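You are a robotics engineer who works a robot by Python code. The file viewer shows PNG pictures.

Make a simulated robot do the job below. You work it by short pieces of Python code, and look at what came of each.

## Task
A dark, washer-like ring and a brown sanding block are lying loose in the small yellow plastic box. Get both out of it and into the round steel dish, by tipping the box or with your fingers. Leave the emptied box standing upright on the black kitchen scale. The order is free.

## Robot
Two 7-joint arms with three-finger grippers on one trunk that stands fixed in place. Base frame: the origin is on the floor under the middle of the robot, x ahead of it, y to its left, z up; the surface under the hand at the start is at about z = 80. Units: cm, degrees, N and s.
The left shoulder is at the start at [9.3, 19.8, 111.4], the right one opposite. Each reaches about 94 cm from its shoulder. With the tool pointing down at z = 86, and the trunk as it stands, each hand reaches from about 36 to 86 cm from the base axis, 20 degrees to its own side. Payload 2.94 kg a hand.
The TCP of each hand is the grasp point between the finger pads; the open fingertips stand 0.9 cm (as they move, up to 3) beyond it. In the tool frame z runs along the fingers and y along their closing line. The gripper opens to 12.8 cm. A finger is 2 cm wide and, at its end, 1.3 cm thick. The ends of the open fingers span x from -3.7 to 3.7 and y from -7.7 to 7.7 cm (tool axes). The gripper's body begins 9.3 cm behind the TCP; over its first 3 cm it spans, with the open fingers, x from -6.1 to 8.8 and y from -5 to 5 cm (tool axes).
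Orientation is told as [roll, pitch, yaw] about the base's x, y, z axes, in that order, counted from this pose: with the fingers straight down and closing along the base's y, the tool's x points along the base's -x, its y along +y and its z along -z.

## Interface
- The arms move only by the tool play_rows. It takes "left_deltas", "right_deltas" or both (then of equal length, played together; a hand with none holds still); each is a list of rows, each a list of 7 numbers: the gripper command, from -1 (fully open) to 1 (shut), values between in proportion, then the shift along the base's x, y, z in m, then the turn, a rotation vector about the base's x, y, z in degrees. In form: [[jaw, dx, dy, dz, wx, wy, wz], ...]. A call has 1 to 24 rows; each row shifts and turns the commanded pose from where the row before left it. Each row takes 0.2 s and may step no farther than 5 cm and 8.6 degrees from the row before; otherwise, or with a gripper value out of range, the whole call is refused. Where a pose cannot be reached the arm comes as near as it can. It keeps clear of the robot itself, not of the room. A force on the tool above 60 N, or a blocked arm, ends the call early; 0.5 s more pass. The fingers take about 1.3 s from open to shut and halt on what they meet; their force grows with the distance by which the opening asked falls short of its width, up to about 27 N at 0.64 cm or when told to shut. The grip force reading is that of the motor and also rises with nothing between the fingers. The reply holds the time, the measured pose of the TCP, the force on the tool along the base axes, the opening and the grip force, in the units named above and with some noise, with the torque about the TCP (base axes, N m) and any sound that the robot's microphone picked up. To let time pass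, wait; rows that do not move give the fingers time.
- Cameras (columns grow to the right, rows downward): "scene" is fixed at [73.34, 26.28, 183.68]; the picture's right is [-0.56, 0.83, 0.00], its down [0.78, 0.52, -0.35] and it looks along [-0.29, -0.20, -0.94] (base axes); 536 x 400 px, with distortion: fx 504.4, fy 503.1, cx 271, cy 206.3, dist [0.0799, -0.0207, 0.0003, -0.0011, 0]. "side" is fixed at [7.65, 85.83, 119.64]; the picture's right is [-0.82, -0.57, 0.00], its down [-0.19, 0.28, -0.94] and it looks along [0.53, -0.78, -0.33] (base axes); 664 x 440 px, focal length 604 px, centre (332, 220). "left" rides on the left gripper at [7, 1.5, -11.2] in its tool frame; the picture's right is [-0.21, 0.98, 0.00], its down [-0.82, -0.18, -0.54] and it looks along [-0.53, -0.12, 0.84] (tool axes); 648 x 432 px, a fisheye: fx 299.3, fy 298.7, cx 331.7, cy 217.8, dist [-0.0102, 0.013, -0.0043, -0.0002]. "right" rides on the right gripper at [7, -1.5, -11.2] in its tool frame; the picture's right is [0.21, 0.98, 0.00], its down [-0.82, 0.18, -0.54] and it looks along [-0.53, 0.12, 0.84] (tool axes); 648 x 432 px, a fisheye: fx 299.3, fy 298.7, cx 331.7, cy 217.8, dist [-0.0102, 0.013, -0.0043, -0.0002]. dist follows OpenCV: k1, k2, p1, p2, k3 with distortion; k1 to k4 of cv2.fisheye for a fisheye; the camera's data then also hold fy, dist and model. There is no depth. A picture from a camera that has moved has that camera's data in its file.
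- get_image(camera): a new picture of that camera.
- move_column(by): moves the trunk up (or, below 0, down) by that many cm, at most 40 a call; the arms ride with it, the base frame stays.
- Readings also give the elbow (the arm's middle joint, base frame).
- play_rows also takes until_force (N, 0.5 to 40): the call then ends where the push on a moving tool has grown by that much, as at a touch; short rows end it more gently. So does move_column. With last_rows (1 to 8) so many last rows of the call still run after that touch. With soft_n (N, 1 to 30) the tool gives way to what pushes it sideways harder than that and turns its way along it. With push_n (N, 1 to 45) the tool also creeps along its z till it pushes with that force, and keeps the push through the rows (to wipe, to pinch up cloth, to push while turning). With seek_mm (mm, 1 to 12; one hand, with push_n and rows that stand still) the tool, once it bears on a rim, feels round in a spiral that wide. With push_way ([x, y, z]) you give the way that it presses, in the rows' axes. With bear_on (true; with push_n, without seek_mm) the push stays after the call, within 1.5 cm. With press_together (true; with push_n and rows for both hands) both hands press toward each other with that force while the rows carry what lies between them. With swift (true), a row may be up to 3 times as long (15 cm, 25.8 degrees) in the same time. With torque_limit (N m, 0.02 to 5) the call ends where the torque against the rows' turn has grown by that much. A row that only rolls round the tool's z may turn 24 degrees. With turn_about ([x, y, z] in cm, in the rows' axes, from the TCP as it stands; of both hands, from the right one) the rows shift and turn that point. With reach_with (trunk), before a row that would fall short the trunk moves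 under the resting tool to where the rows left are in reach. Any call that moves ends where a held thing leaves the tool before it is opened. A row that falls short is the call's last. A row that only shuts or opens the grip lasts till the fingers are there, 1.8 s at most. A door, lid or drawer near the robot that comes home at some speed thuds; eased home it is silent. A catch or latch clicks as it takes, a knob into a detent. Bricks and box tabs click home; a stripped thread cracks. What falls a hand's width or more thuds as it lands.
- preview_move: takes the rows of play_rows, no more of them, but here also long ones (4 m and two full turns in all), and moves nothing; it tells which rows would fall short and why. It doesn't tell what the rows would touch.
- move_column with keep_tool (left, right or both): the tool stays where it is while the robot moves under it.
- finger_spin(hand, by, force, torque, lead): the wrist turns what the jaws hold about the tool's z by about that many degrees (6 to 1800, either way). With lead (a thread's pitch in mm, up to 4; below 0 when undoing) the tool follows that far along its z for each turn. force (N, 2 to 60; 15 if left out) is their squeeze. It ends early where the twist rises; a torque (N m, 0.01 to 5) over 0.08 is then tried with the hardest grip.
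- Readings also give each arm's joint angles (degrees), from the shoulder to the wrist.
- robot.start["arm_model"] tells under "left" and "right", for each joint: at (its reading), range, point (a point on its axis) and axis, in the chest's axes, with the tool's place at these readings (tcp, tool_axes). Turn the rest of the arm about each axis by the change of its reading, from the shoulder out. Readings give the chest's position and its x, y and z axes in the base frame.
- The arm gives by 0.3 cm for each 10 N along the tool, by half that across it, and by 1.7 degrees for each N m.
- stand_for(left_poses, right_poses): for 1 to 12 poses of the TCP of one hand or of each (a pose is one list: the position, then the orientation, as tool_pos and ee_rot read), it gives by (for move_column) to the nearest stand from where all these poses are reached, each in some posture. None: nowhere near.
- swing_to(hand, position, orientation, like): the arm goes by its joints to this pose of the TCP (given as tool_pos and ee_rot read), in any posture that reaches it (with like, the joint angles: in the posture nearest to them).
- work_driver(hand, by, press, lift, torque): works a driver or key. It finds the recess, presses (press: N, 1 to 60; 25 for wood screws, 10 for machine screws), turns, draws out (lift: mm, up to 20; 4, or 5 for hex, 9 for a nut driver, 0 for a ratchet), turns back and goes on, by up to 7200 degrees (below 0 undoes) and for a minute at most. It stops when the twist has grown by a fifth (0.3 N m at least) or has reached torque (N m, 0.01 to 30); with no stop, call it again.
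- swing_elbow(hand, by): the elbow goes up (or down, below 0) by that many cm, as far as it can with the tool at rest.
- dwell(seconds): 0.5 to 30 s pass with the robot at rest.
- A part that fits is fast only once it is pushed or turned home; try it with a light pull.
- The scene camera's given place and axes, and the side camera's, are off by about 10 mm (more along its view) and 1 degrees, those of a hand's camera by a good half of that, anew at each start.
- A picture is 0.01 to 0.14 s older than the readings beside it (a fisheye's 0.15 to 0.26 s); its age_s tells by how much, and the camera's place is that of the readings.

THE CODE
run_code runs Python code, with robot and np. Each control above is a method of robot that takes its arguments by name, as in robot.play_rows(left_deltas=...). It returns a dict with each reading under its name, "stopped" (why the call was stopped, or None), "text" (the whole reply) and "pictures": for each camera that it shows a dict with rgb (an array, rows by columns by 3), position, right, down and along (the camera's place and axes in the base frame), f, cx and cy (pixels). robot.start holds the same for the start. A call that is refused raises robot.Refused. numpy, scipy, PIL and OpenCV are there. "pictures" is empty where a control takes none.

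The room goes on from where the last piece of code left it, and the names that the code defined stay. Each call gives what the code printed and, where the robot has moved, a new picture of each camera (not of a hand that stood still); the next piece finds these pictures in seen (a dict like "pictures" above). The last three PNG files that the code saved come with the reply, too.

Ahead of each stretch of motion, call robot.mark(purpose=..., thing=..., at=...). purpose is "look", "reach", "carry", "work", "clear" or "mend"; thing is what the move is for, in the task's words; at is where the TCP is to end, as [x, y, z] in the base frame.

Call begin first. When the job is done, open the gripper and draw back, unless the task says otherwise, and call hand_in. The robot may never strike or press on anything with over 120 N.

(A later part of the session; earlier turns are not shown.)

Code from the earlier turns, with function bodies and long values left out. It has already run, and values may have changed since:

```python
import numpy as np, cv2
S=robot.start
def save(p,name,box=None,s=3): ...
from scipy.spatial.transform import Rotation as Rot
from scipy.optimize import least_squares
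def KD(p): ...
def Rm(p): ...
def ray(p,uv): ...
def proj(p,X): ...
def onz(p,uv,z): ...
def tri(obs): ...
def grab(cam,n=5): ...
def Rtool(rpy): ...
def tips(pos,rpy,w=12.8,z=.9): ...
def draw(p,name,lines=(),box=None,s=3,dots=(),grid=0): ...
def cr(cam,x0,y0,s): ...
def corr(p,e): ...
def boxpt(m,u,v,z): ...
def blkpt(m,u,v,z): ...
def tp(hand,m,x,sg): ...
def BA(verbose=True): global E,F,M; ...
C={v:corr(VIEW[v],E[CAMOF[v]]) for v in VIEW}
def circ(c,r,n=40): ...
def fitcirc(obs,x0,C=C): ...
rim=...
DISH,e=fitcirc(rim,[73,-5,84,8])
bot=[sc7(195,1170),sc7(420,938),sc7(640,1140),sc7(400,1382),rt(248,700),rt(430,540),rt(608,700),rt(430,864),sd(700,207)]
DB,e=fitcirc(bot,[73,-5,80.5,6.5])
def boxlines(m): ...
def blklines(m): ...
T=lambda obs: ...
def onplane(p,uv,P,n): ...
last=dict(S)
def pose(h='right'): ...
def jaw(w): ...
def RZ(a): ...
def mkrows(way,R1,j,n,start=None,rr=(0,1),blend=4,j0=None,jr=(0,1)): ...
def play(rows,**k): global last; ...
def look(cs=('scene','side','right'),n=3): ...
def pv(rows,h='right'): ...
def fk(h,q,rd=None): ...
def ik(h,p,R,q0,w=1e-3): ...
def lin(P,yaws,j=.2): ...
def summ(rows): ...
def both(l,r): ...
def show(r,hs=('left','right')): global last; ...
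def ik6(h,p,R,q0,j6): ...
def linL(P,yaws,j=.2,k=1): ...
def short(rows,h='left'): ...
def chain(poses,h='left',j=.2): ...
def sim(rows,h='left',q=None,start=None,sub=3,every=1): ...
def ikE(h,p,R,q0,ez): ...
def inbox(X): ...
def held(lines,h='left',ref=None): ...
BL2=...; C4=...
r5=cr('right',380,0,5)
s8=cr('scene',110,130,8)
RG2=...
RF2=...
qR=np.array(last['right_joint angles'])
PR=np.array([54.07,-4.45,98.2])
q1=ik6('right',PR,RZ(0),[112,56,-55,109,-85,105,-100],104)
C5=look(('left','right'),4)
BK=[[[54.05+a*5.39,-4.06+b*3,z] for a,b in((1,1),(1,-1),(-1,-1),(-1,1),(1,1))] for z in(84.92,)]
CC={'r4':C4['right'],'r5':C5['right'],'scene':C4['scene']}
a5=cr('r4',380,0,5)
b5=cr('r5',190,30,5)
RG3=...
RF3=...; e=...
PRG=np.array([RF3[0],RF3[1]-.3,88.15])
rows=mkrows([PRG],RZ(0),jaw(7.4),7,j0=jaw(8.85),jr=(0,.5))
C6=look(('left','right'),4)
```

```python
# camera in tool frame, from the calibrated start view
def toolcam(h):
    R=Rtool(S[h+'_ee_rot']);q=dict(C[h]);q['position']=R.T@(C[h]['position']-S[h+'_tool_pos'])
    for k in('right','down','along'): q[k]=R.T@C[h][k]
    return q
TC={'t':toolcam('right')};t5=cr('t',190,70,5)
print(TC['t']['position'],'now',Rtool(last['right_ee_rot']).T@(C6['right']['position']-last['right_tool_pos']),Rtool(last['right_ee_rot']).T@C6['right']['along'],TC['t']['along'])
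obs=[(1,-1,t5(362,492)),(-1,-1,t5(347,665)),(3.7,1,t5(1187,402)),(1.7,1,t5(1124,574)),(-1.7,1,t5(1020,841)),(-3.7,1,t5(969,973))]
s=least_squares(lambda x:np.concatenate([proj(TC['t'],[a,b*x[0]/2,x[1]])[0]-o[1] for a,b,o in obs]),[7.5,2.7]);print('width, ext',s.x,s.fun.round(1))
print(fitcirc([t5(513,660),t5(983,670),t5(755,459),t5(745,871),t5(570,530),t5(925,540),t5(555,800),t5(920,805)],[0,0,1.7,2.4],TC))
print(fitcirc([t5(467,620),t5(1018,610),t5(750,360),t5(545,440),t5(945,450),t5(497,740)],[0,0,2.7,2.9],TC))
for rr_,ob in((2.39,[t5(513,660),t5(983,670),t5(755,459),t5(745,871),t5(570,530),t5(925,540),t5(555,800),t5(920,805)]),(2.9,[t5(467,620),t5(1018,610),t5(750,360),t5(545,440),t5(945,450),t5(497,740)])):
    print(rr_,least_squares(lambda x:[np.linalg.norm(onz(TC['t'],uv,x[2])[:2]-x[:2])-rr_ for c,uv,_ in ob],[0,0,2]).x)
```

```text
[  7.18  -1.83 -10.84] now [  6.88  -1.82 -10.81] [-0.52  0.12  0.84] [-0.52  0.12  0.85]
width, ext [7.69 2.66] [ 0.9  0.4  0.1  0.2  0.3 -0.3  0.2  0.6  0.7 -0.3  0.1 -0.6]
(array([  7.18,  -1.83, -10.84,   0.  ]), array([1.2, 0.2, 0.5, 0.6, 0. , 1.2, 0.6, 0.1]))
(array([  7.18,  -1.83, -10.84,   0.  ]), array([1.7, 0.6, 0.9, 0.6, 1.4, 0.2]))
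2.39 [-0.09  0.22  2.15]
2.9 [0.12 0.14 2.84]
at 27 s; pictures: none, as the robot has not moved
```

```python
r=show(robot.play_rows(right_deltas=[[jaw(6.6),0,0,-.001,0,0,0],[jaw(3.3),0,0,0,0,0,0]]),('right',))
C6=look(('right',),3)
draw(C6['right'],'a.png',(),(190,0,490,320),4)
```

```text
{'stopped': None, 'clock': 28.3, 'right_tool_pos': [53.93, -4.37, 88.2], 'right_ee_rot': [0.5, 0.2, 0.0], 'right_force': [-1.0, 0.8, 2.3], 'right_moment': [-0.03, -0.04, 0.03], 'right_width': 5.25, 'right_grasp_force': 27.0, 'right_joint angles': [105.6, 57.1, -65.7, 110.8, -93.3, 92.5, -103.0], 'right_elbow': [43.47, -36.78, 110.37], "right joints allow a turn about the tool's z of": [280.0, -70.0], 'stops so far': 2}
at 28 s; pictures: scene, right, side, a.png
```

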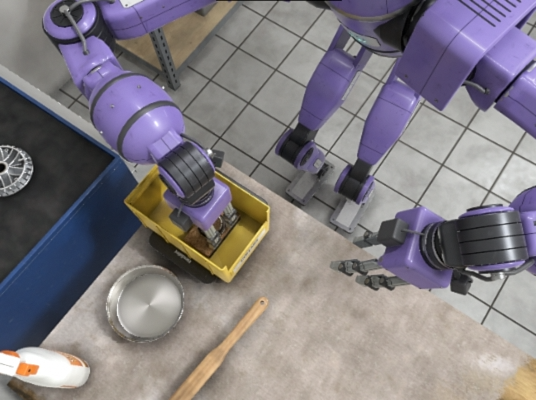

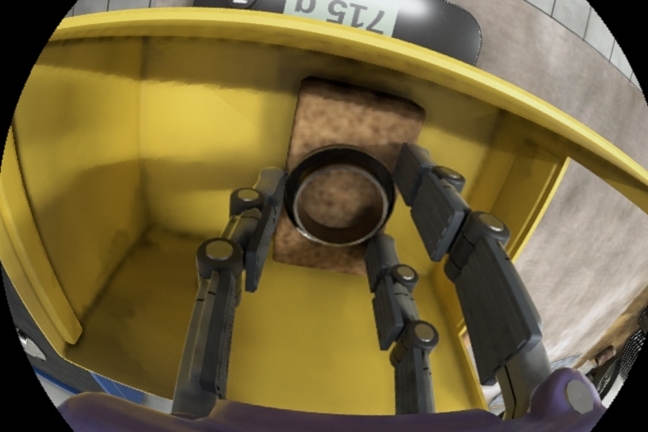

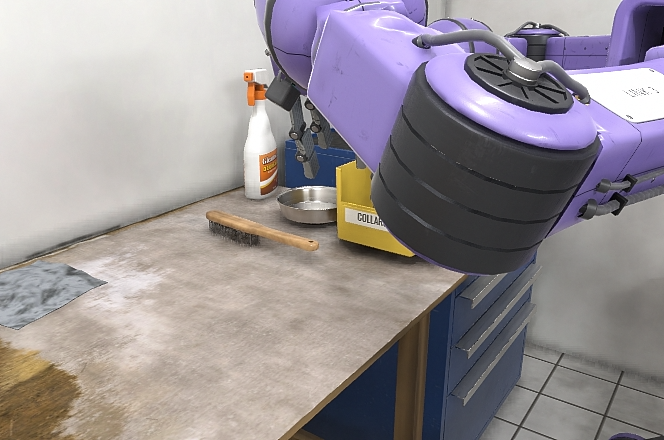

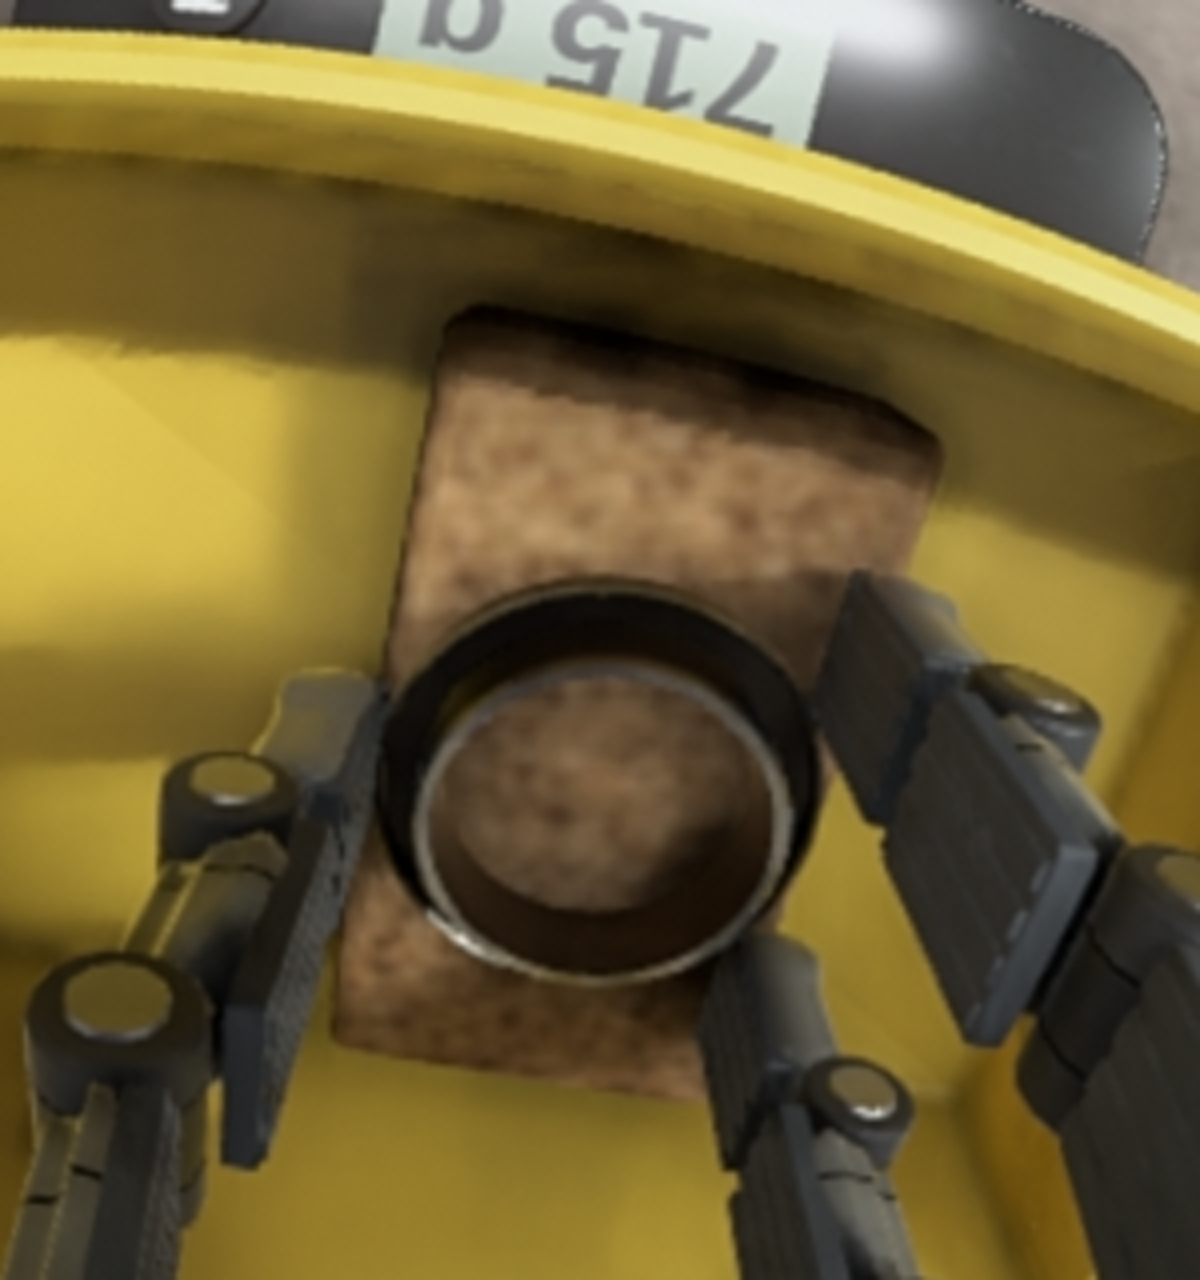

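```python
RX=lambda a:Rot.from_euler('x',a,degrees=True)
PD=np.array([73.42,-7.5,85.6])
robot.mark(purpose='carry',thing='dark, washer-like ring',at=PD.tolist())
p,R=pose()
r=show(robot.play_rows(right_deltas=mkrows([[54.3,-4.4,96.5]],None,jaw(3.3),6)),('right',))
rows=mkrows([[55,-4.4,99.2],[69,-6,99.2],PD+[0,.5,5],PD+[0,0,1.0]],RX(-21),jaw(3.3),16,rr=(.35,.9),blend=4)
print(short(rows,'right'));q=sim(rows,'right',sub=1)
```

```text
max step 2.08 0.0
{'stopped': None, 'clock': 29.8, 'right_tool_pos': [54.29, -4.42, 96.45], 'right_ee_rot': [0.5, 0.2, 0.0], 'right_force': [-0.5, -0.5, -0.1], 'right_moment': [0.01, -0.03, 0.01], 'right_width': 5.25, 'right_grasp_force': 26.6, 'right_joint angles': [112.2, 58.2, -61.0, 109.4, -85.4, 99.2, -103.0], 'right_elbow': [43.88, -36.35, 114.5], "right joints allow a turn about the tool's z of": [230.0, -70.0], 'stops so far': 2}
max step 2.81 3.81
every row is in reach
    [54.36 -4.42 96.72] [ 113.   58.  -61.  109.  -85.   99. -103.] 0.0 [ 43.9  -36.12 114.52]
    [54.67 -4.43 97.48] [ 113.   58.  -61.  108.  -85.  100. -104.] 0.0 [ 43.97 -35.96 114.89]
    [55.58 -4.5  98.43] [ 114.   58.  -60.  106.  -84.  101. -105.] 0.0 [ 44.11 -35.65 115.35]
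    [57.25 -4.66 99.05] [ 115.   57.  -61.  102.  -84.  101. -108.] 0.0 [ 44.33 -35.16 115.64]
    [59.42 -4.91 99.2 ] [ 116.   56.  -61.   98.  -85.  102. -111.] 0.0 [ 44.64 -34.52 115.72]
    [61.9  -5.19 99.2 ] [ 116.   55.  -62.   92.  -86.  102. -115.] 0.0 [ 45.03 -33.66 115.76]
    [64.6 -5.5 99.2] [ 118.   52.  -63.   85.  -88.  103. -120.] 0.0 [ 45.72 -31.91 116.12]
    [67.36 -5.83 98.83] [ 120.   48.  -66.   77.  -91.  105. -124.] 0.0 [ 46.53 -29.42 116.54]
    [69.68 -6.19 97.31] [ 121.   44.  -69.   70.  -94.  105. -128.] 0.0 [ 47.16 -27.08 116.32]
    [71.13 -6.48 95.06] [ 121.   41.  -72.   65.  -97.  104. -131.] 0.0 [ 47.59 -25.19 115.57]
    [72.21 -6.74 92.82] [ 120.   38.  -74.   61. -100.  104. -132.] 0.0 [ 47.88 -23.44 114.69]
    [72.92 -6.99 90.76] [ 120.   36.  -76.   57. -102.  103. -134.] 0.0 [ 48.05 -21.97 113.77]
    [73.28 -7.2  89.01] [ 119.   34.  -78.   55. -103.  102. -134.] 0.0 [ 48.11 -21.09 112.91]
    [73.4  -7.36 87.69] [ 118.   34.  -78.   55. -104.  101. -134.] 0.0 [ 48.09 -21.03 112.23]
    [73.42 -7.47 86.88] [ 117.   34.  -78.   54. -104.  101. -134.] 0.0 [ 48.07 -21.05 111.81]
    [73.42 -7.5  86.6 ] [ 117.   34.  -78.   54. -104.  100. -134.] 0.0 [ 48.06 -21.06 111.66]
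at 30 s; pictures: scene, right, side
```

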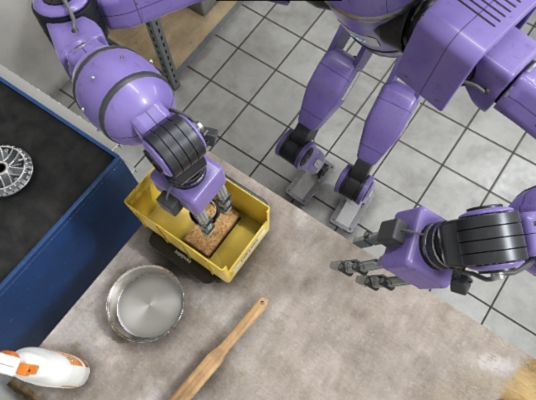

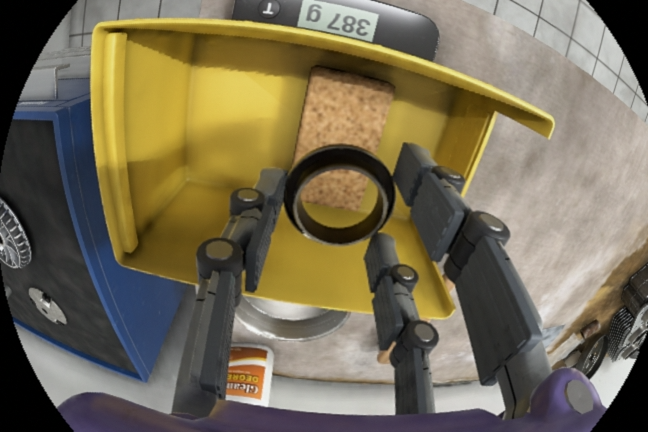

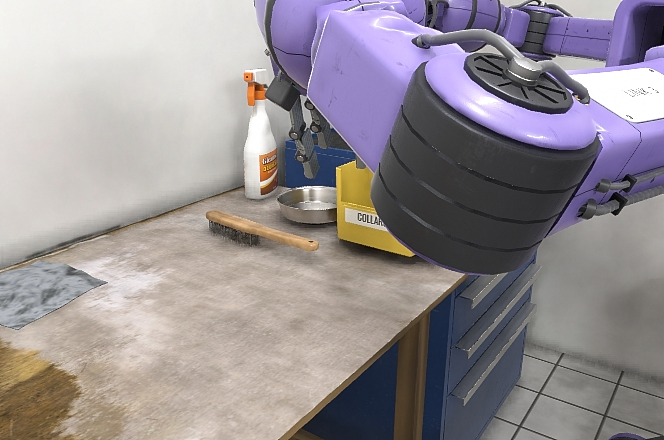

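```python
rows=mkrows([[55.5,-4.6,99.0],[67.5,-6.6,98.8],PD+[-.5,-.2,6],PD+[0,0,1.0]],RX(-21),jaw(3.3),17,rr=(.62,.98),blend=3)
print(short(rows,'right'))
def sim6(rows,cap=98,q=None,start=None):
    q=np.array(last['right_joint angles']) if q is None else q;p,R=start or pose()
    for row in rows:
        p=p+np.array(row[1:4])*100;R=Rot.from_rotvec(row[4:],degrees=True)*R
        q,e=ik('right',p,R,q)
        if q[5]>cap: q=ik6('right',p,R,q,q[5]-.3*(q[5]-cap))
        print('  ',p,R.as_euler('xyz',degrees=True).round(0),q.round(0))
    return q
q=sim6(rows)
```

```text
max step 2.56 5.14
every row is in reach
   [54.39 -4.44 96.66] [ 0.  0. -0.] [ 113.   58.  -62.  109.  -85.   99. -103.]
   [54.74 -4.49 97.28] [ 0.  0. -0.] [ 114.   58.  -62.  108.  -84.   99. -104.]
   [55.51 -4.61 98.11] [ 0.  0. -0.] [ 115.   58.  -62.  106.  -84.   99. -105.]
   [56.89 -4.83 98.78] [ 0.  0. -0.] [ 117.   58.  -63.  103.  -83.   99. -108.]
   [58.76 -5.14 98.95] [ 0.  0. -0.] [ 117.   58.  -64.  100.  -83.   99. -111.]
   [60.92 -5.5  98.91] [ 0.  0. -0.] [ 118.   57.  -65.   95.  -84.   99. -114.]
   [63.3  -5.9  98.87] [ 0.  0. -0.] [ 119.   55.  -66.   90.  -85.   99. -118.]
   [65.79 -6.32 98.71] [ 0.  0. -0.] [ 119.   54.  -67.   84.  -86.   98. -123.]
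   [68.08 -6.73 97.66] [ 0.  0. -0.] [ 119.   52.  -68.   78.  -87.   98. -127.]
   [69.76 -7.06 95.8 ] [-1.  0. -0.] [ 119.   50.  -70.   74.  -89.   97. -130.]
   [71.2  -7.35 93.89] [-6.  0. -0.] [ 119.   46.  -73.   69.  -92.   98. -131.]
   [72.31 -7.55 92.01] [-10.   0.  -0.] [ 120.   43.  -76.   64.  -95.   98. -133.]
   [72.94 -7.61 90.21] [-14.   0.  -0.] [ 120.   39.  -79.   60.  -97.   98. -133.]
   [73.21 -7.58 88.68] [-18.   0.  -0.] [ 120.   37.  -81.   58.  -98.   98. -134.]
   [73.33 -7.54 87.54] [-20.   0.  -0.] [ 120.   35.  -83.   56.  -99.   98. -134.]
   [73.4  -7.51 86.84] [-21.   0.   0.] [ 119.   34.  -83.   55. -100.   98. -134.]
   [73.42 -7.5  86.6 ] [-21.   0.   0.] [ 119.   34.  -84.   54. -100.   98. -134.]
at 30 s; pictures: scene, side
```

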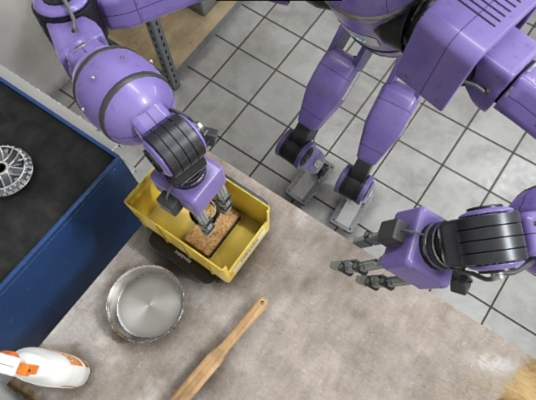

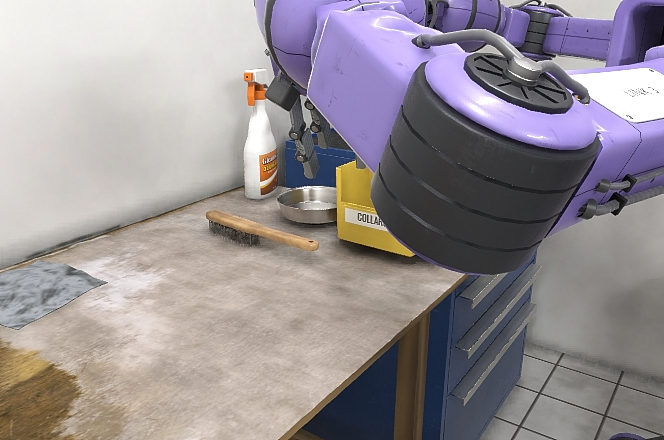

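```python
r=show(robot.play_rows(right_deltas=rows),('right',))
C7=look(('right','side','scene'),3)
DL=[circ(x[:3],x[3]) for x in(DISH,DB)]
draw(C7['right'],'a.png',DL,(150,20,550,380),3)
draw(C7['side'],'b.png',DL,(250,130,370,240),9)
```

```text
{'stopped': None, 'clock': 33.5, 'right_tool_pos': [73.4, -7.65, 86.44], 'right_ee_rot': [-20.9, -0.3, -0.3], 'right_force': [0.9, 0.1, -0.5], 'right_moment': [-0.04, 0.03, -0.01], 'right_width': 5.2, 'right_grasp_force': 27.2, 'right_joint angles': [116.8, 33.7, -78.3, 54.5, -104.3, 100.1, -134.0], 'right_elbow': [48.02, -21.09, 111.51], "right joints allow a turn about the tool's z of": [310.0, -30.0], 'stops so far': 2}
at 34 s; pictures: scene, right, side, a.png, b.png
```

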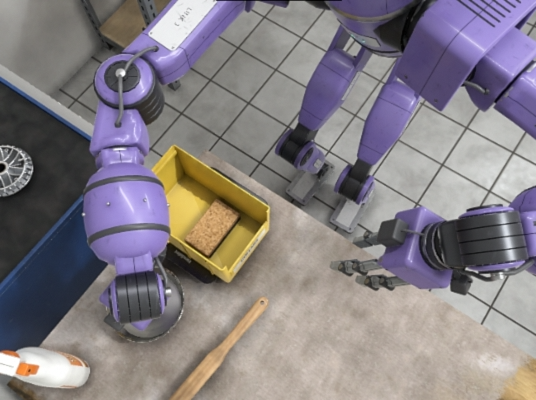

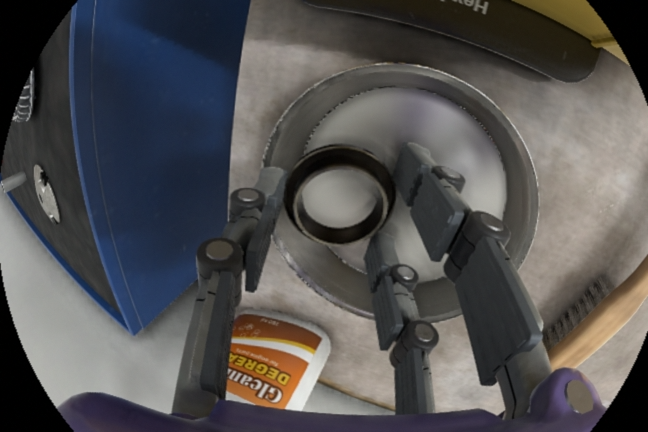

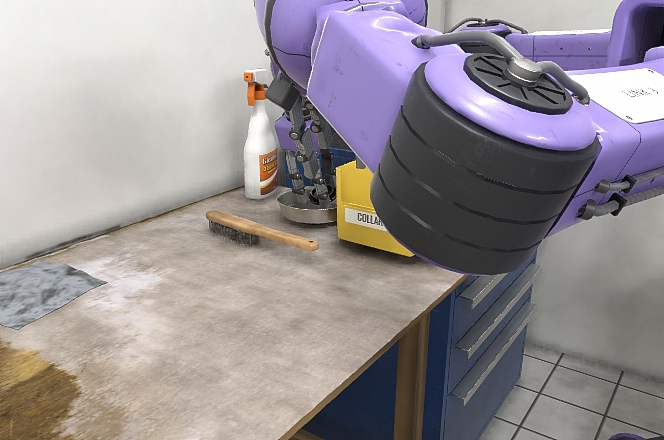

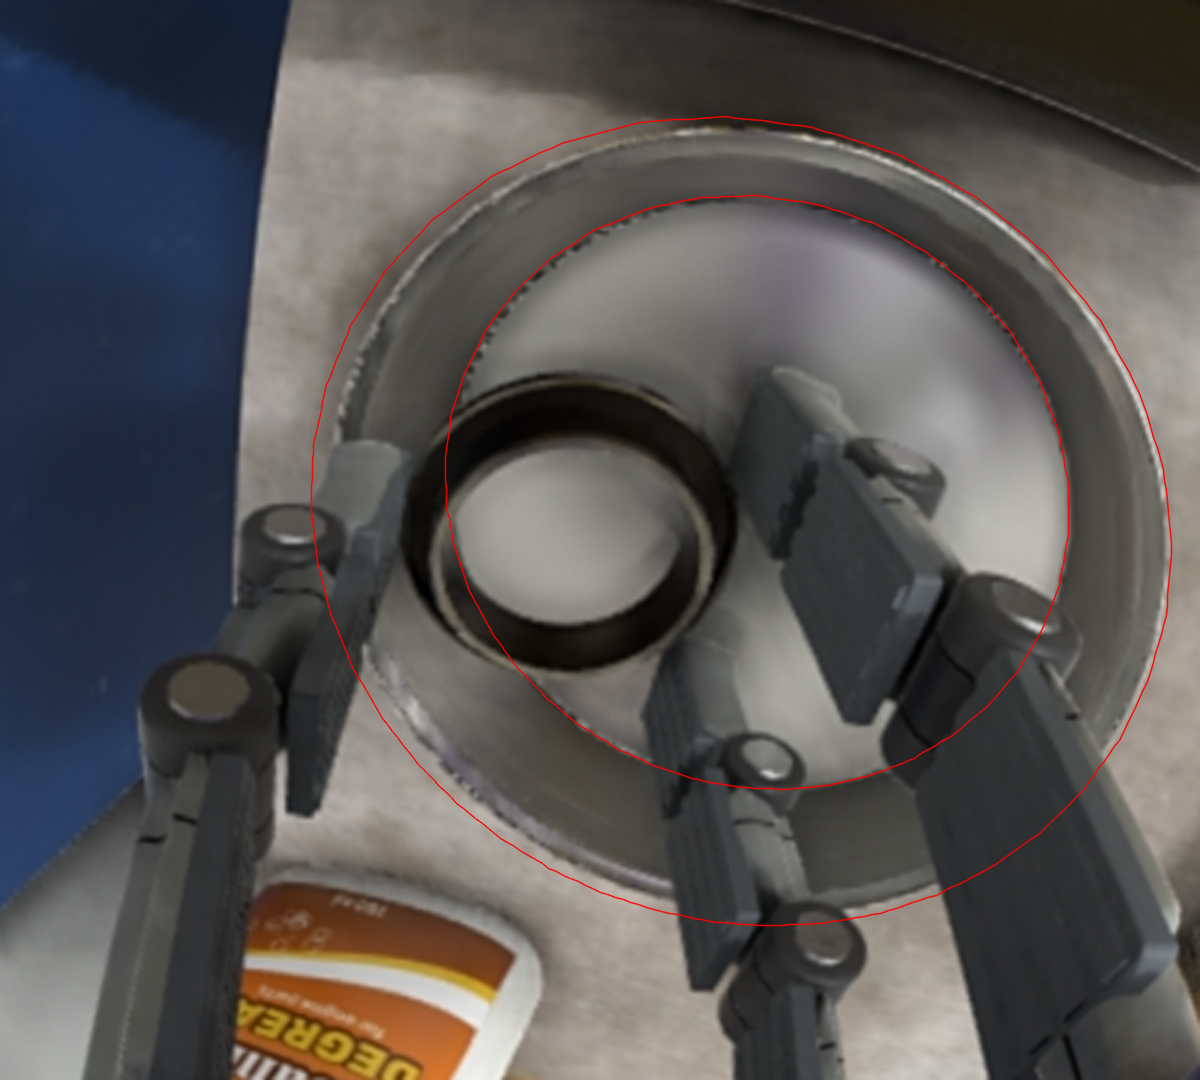

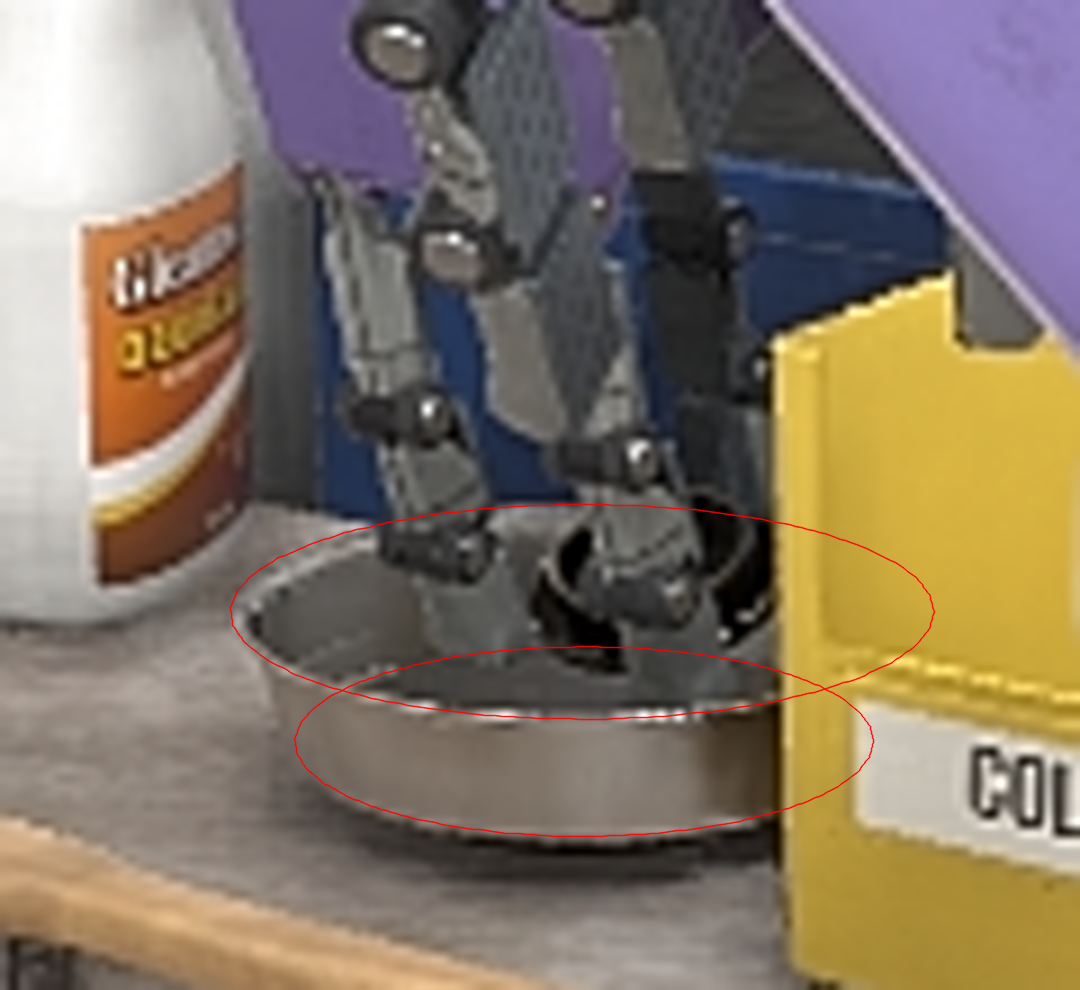

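```python
j=jaw(3.3)
r=show(robot.play_rows(right_deltas=[[j,0,.003,-.003,0,0,0]]+[[j,0,0,-.0025,0,0,0]]*6,until_force=2.5),('right',))
print('touch z',last['right_tool_pos'][2])
if r['stopped']:
    robot.mark(purpose='clear',thing='dark, washer-like ring',at=[72.5,-6,92])
    r=show(robot.play_rows(right_deltas=[[jaw(6.1),0,0,0,0,0,0]]*2),('right',))
```

```text
{'stopped': "stopped in row 6 (right hand): the force on the tool changed by as much as was asked; the commanded pose now lies on the row's line, as far along as the tool got", 'clock': 35.3, 'right_tool_pos': [73.5, -7.17, 85.44], 'right_ee_rot': [-20.8, -0.2, -0.3], 'right_force': [-0.8, -1.0, 0.3], 'right_moment': [0.04, 0.02, 0.01], 'right_width': 5.2, 'right_grasp_force': 26.5, 'right_joint angles': [116.2, 32.9, -78.6, 53.8, -104.6, 99.3, -133.9], 'right_elbow': [48.19, -20.64, 110.99], "right joints allow a turn about the tool's z of": [310.0, -30.0], 'stops so far': 2, 'stopped in row 6 (right hand)': "the force on the tool changed by as much as was asked; the commanded pose now lies on the row's line, as far along as the tool got"}
touch z 85.44
{'stopped': None, 'clock': 36.2, 'right_tool_pos': [73.39, -7.21, 85.45], 'right_ee_rot': [-21.1, 0.1, -0.2], 'right_force': [0.4, -1.6, 2.0], 'right_mean force': [0.12, -0.43, 1.27], 'right_moment': [0.03, 0.0, -0.02], 'right_width': 6.13, 'right_grasp_force': 0.1, 'right_joint angles': [116.3, 32.5, -78.7, 53.0, -104.5, 99.6, -134.3], 'right_elbow': [48.4, -20.62, 111.14], "right joints allow a turn about the tool's z of": [310.0, -30.0], 'stops so far': 2}
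at 36 s; pictures: scene, right, side
```

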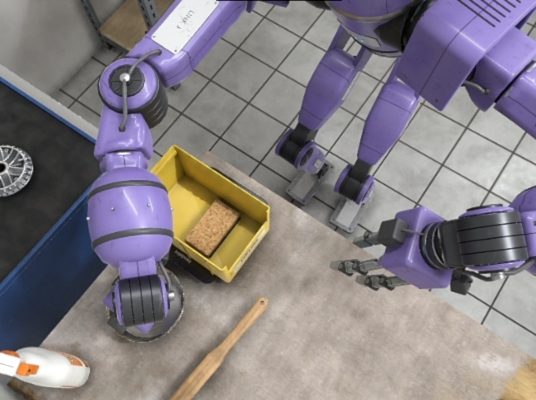

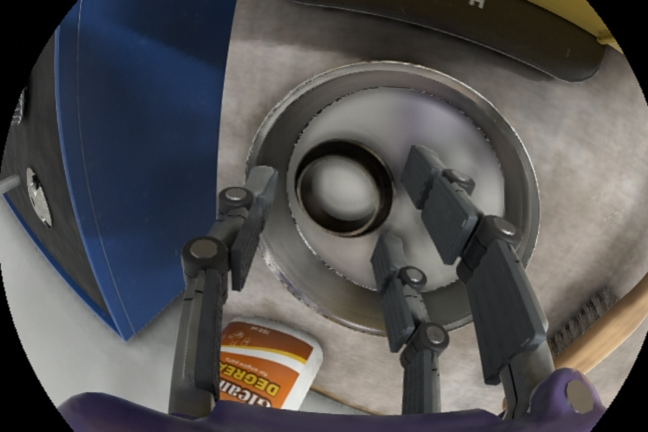

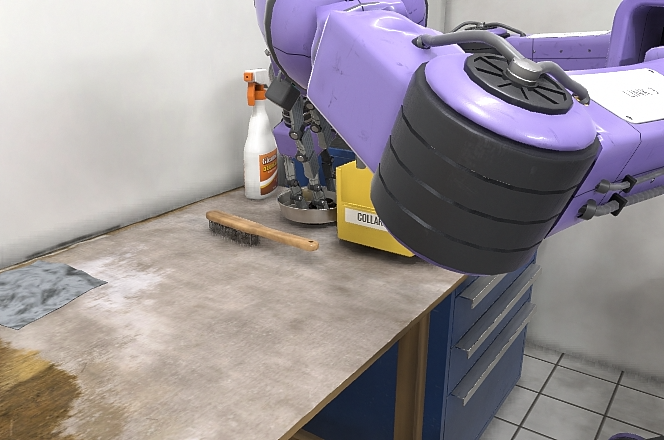

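```python
C8=look(('right','scene'),4);st8=dict(last)
draw(C8['right'],'a.png',(),(230,40,560,350),4)
draw(C8['scene'],'b.png',BK,(170,180,260,270),12)
```

```text
at 36 s; pictures: a.png, b.png
```

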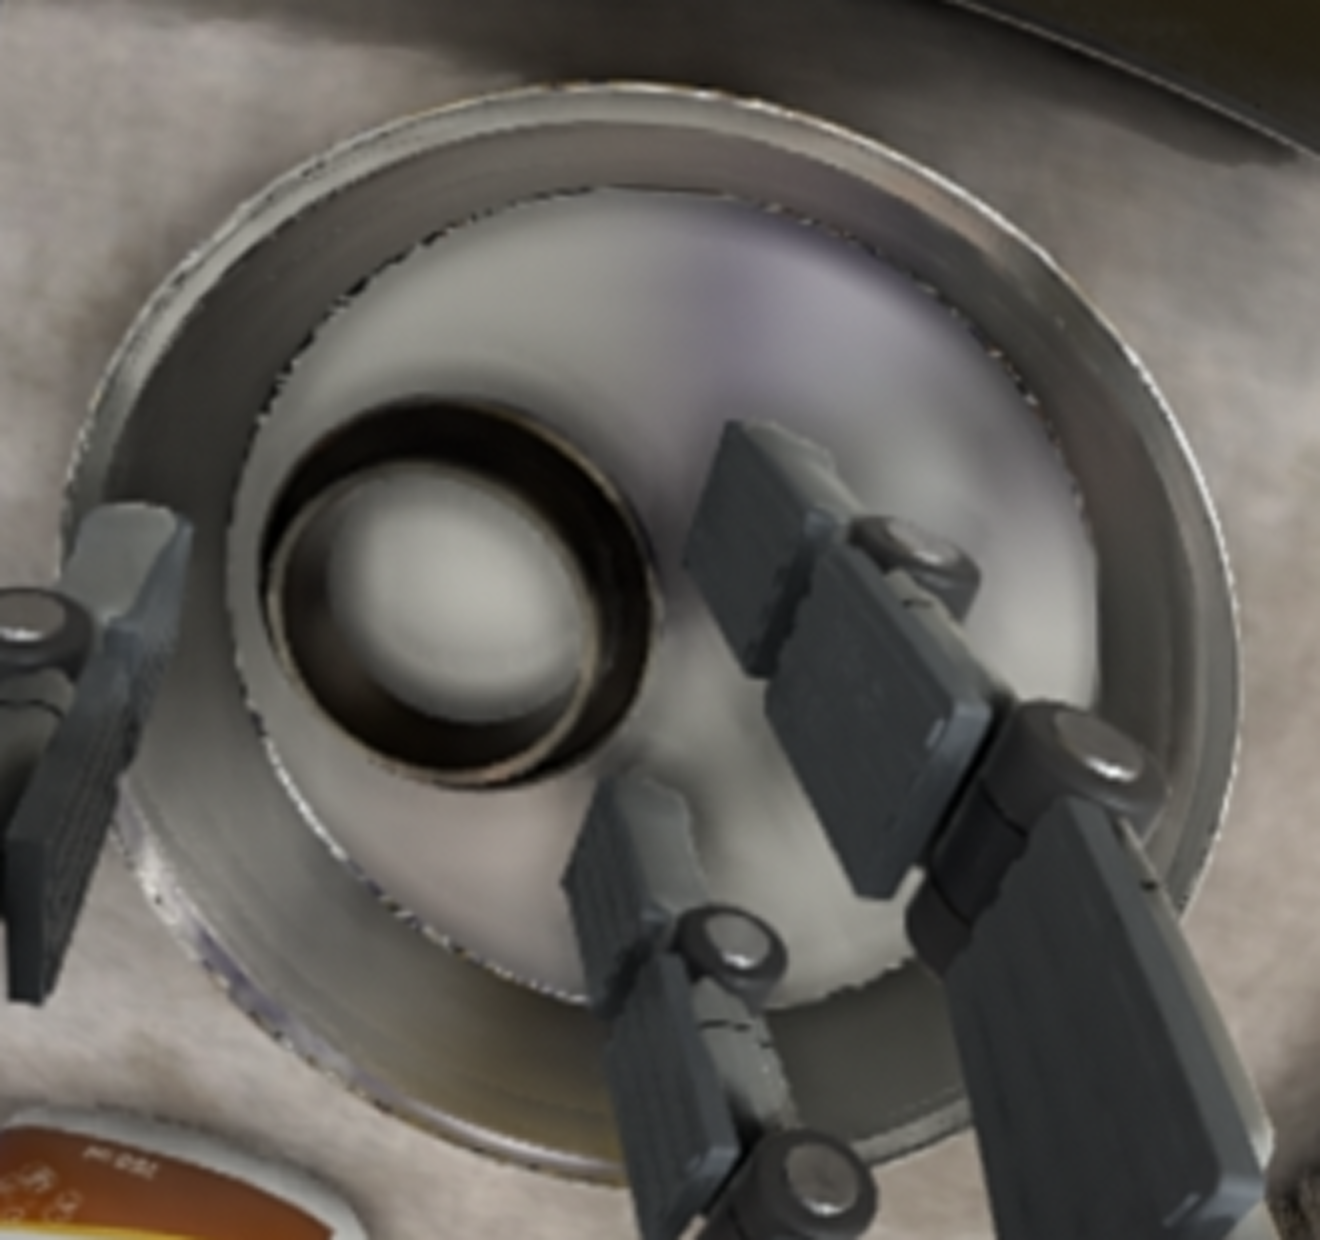

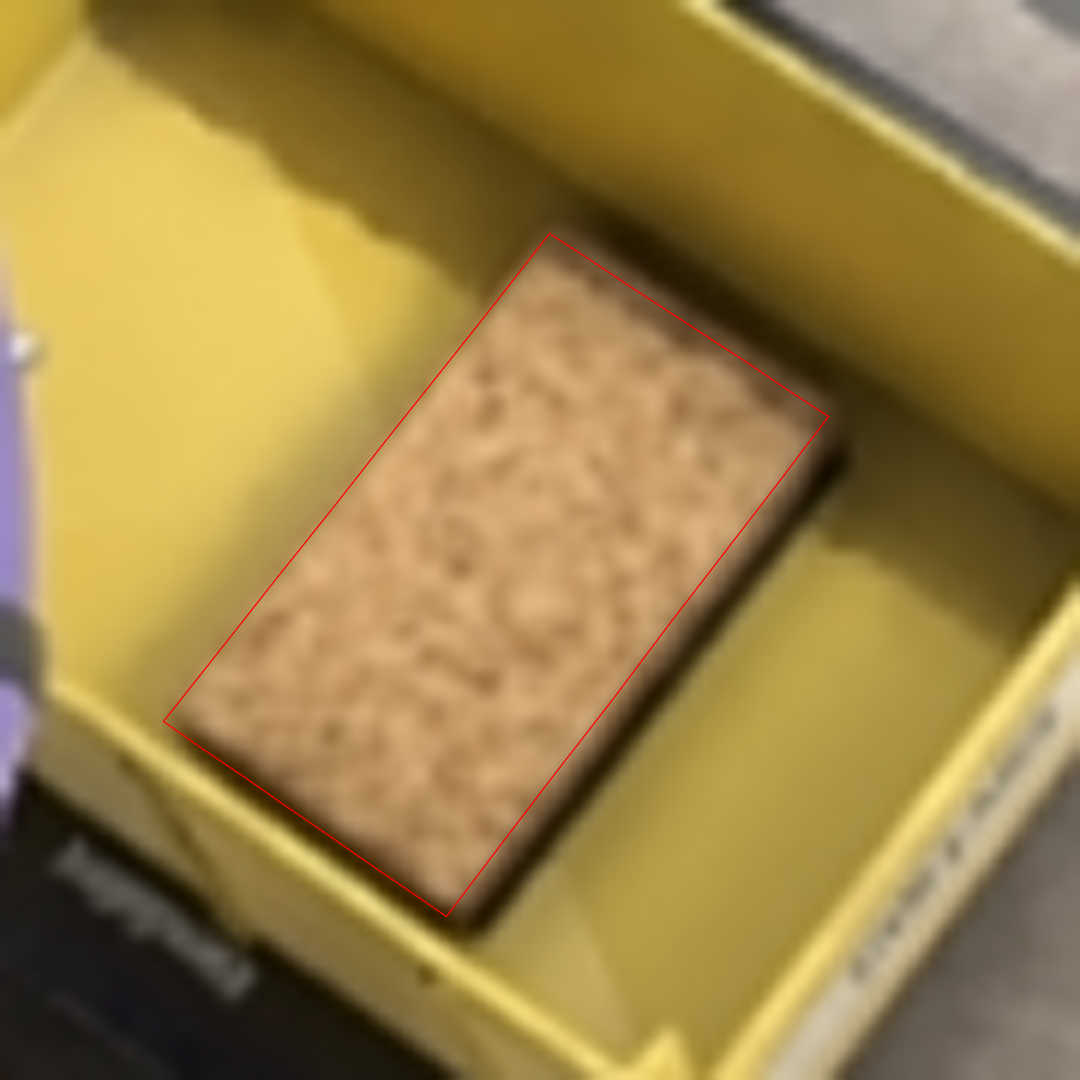

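```python
def camfrom(rd,h='right'):
    R=Rtool(rd[h+'_ee_rot']);q=dict(TC['t']);q['position']=R@TC['t']['position']+rd[h+'_tool_pos']
    for k in('right','down','along'): q[k]=R@TC['t'][k]
    return q
def circz(p,obs,z):
    P=np.array([onz(p,uv,z)[:2] for _,uv,_ in obs]);s=least_squares(lambda x:np.linalg.norm(P-x[:2],axis=1)-x[2],[*P.mean(0),3]);return s.x,np.abs(s.fun).max().round(2)
c4=cr('c8',230,40,4)
fl=[c4(226,560),c4(360,283),c4(630,186),c4(930,280),c4(1100,630),c4(900,970),c4(520,990),c4(300,810)]
rm=[c4(66,480),c4(290,170),c4(640,80),c4(980,200),c4(1244,660),c4(940,1140),c4(560,1178),c4(200,960)]
rgt=[c4(268,590),c4(420,457),c4(600,620),c4(470,787),c4(330,720),c4(545,510)]
rfl=[c4(440,394),c4(662,600),c4(590,450),c4(310,450),c4(620,730)]
for p in(C8['right'],camfrom(st8)):
    print('floor',circz(p,fl,81.15),'rim',circz(p,rm,84.0),'ring top',circz(p,rgt,82.55),'flange',circz(p,rfl,81.55))
CC=dict(C);CC['c8']=C8['right']
print(fitcirc(rim+rm,[73.4,-5.4,84,7.5],CC),fitcirc(bot+fl,[73.4,-5.4,81,6.3],CC))
PB=np.array([54.02,-4.03,86.6])
robot.mark(purpose='reach',thing='brown sanding block',at=PB.tolist())
p,R=pose()
rows=mkrows([p+[-.5,.4,6.5],[67.5,-6.4,98.8],[54.8,-4.2,99.0],[54.02,-4.03,94.5]],RZ(0),jaw(8.2),18,rr=(.04,.36),blend=3,j0=jaw(6.1),jr=(.3,.7))
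t=short(rows,'right');print(t);q=sim6(rows,100)
if 'every' in t:
    r=show(robot.play_rows(right_deltas=rows),('right',))
    C9=look(('right',),3);st9=dict(last)
    draw(C9['right'],'a.png',BK,(190,30,490,300),4)
```

```text
floor (array([73.55, -5.32,  6.44]), np.float64(0.08)) rim (array([73.49, -5.33,  7.56]), np.float64(0.03)) ring top (array([73.45, -7.99,  2.32]), np.float64(0.1)) flange (array([73.43, -7.98,  2.91]), np.float64(0.03))
floor (array([73.47, -5.48,  6.45]), np.float64(0.07)) rim (array([73.42, -5.49,  7.58]), np.float64(0.03)) ring top (array([73.4 , -8.16,  2.32]), np.float64(0.1)) flange (array([73.38, -8.15,  2.91]), np.float64(0.03))
(array([73.45, -5.44, 84.13,  7.56]), array([0.1, 0.8, 0.3, 0.1, 1.1, 1.8, 0.6, 0.5, 0.2, 0.4, 0.3, 0.1, 0.3,
       0.2, 2.7, 3.1, 1.5, 0.7, 1.3, 0.5, 0.6, 2.3])) (array([73.44, -5.36, 81.18,  6.36]), array([0.5, 0.3, 0.2, 0.9, 0.2, 0.2, 0.2, 0.6, 0.2, 0.2, 0.4, 0.7, 1.3,
       0.1, 1.8, 2.6, 1.1]))
max step 2.7 5.21
every row is in reach
   [73.37 -7.2  85.69] [-21.   0.  -0.] [ 116.   33.  -79.   53. -104.  100. -134.]
   [73.32 -7.15 86.39] [-21.   0.  -0.] [ 117.   33.  -79.   54. -104.  100. -134.]
   [73.23 -7.08 87.53] [-19.   0.  -0.] [ 117.   35.  -78.   55. -103.  100. -134.]
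   [73.11 -6.99 89.09] [-16.   0.  -0.] [ 118.   37.  -76.   58. -101.  100. -134.]
   [72.76 -6.87 90.97] [-12.   0.  -0.] [ 118.   40.  -73.   61.  -99.  100. -133.]
   [71.9  -6.75 93.02] [-7.  0. -0.] [ 118.   43.  -70.   65.  -96.   99. -132.]
   [70.47 -6.63 95.02] [-2.  0. -0.] [ 117.   47.  -67.   71.  -92.   99. -130.]
   [68.81 -6.49 97.06] [-0.  0.  0.] [ 117.   50.  -65.   76.  -90.   99. -128.]
   [66.56 -6.21 98.5 ] [-0.  0.  0.] [ 118.   52.  -65.   82.  -88.  100. -124.]
   [63.93 -5.78 98.86] [-0.  0.  0.] [ 117.   54.  -64.   88.  -87.  101. -119.]
   [61.34 -5.33 98.9 ] [-0.  0.  0.] [ 117.   56.  -64.   94.  -86.  100. -115.]
   [58.91 -4.91 98.94] [-0.  0.  0.] [ 117.   57.  -63.   99.  -84.  100. -111.]
   [56.72 -4.53 98.86] [-0.  0.  0.] [ 117.   58.  -63.  104.  -84.  100. -107.]
   [55.1  -4.24 97.93] [-0.  0.  0.] [ 116.   58.  -63.  107.  -84.   99. -104.]
   [54.4  -4.11 96.55] [-0.  0.  0.] [ 114.   58.  -64.  109.  -85.   98. -103.]
   [54.18 -4.07 95.43] [-0.  0.  0.] [ 113.   58.  -64.  110.  -86.   97. -103.]
   [54.06 -4.04 94.73] [-0.  0.  0.] [ 113.   58.  -65.  110.  -86.   96. -102.]
   [54.02 -4.03 94.5 ] [-0.  0.  0.] [ 113.   58.  -65.  110.  -87.   96. -102.]
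{'stopped': None, 'clock': 40.1, 'right_tool_pos': [54.14, -3.94, 94.52], 'right_ee_rot': [-0.1, -0.4, 0.0], 'right_force': [-0.1, 0.0, -0.5], 'right_moment': [0.0, -0.01, -0.02], 'right_width': 8.05, 'right_grasp_force': 0.0, 'right_joint angles': [110.9, 57.1, -62.2, 110.1, -87.8, 98.2, -102.1], 'right_elbow': [44.3, -35.85, 113.43], "right joints allow a turn about the tool's z of": [270.0, -70.0], 'stops so far': 2}
at 40 s; pictures: scene, right, side, a.png
```

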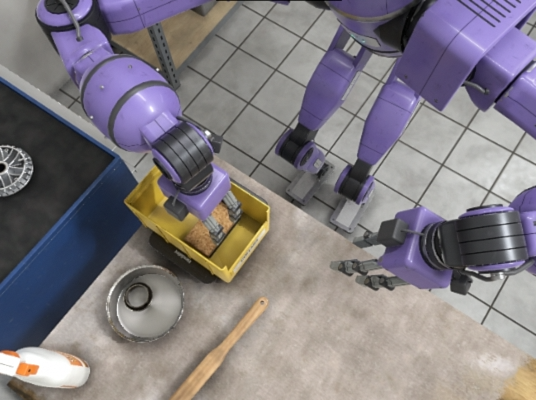

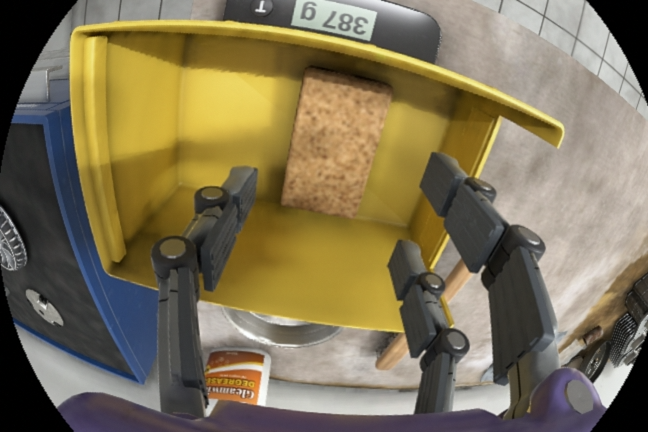

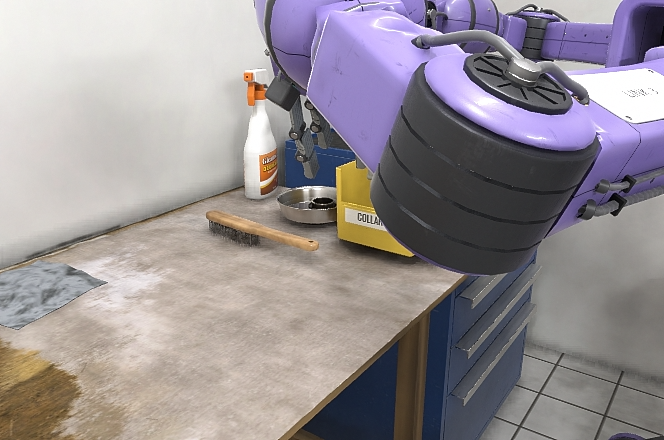

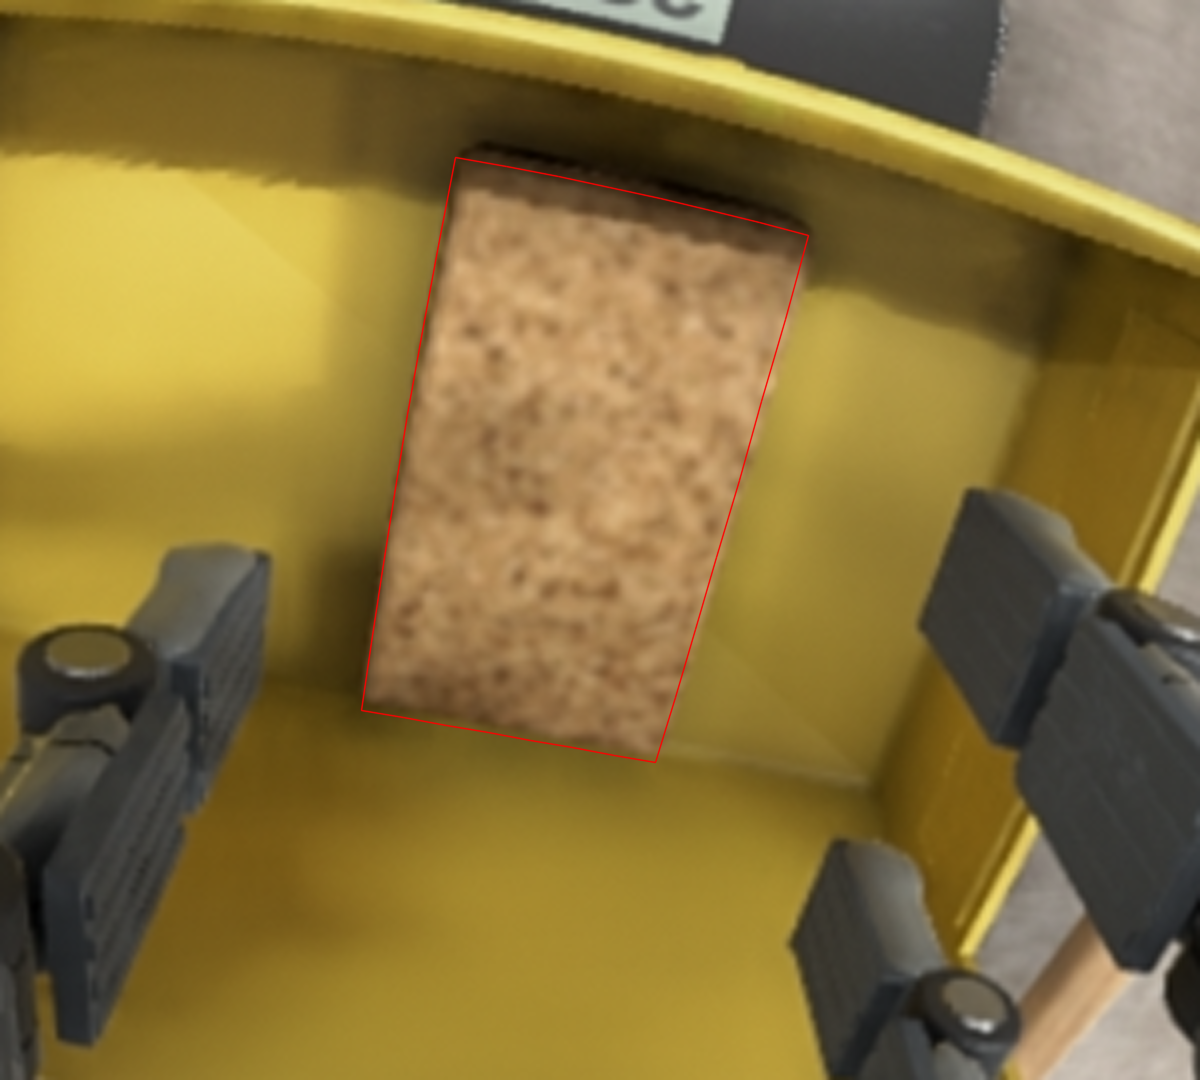

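```python
PB=np.array([54.02,-4.0,86.55]);JB=jaw(5.1)
rows=mkrows([PB],RZ(0),jaw(8.1),6)+[[JB,0,0,0,0,0,0]]
r=show(robot.play_rows(right_deltas=rows),('right',))
C9=look(('right',),3);st9=dict(last)
draw(camfrom(st9)|{'rgb':C9['right']['rgb']},'a.png',BK,(190,30,490,320),4)
```

```text
max step 1.99 0.1
{'stopped': None, 'clock': 43.4, 'right_tool_pos': [53.94, -3.74, 86.96], 'right_ee_rot': [0.3, 0.0, 0.2], 'right_force': [-0.9, 2.2, 7.3], 'right_moment': [0.01, -0.09, -0.01], 'right_width': 5.3, 'right_grasp_force': 5.0, 'right_joint angles': [105.0, 56.0, -66.6, 110.3, -94.6, 91.9, -102.7], 'right_elbow': [43.83, -36.05, 109.96], "right joints allow a turn about the tool's z of": [280.0, -70.0], 'stops so far': 2}
at 43 s; pictures: scene, right, side, a.png
```

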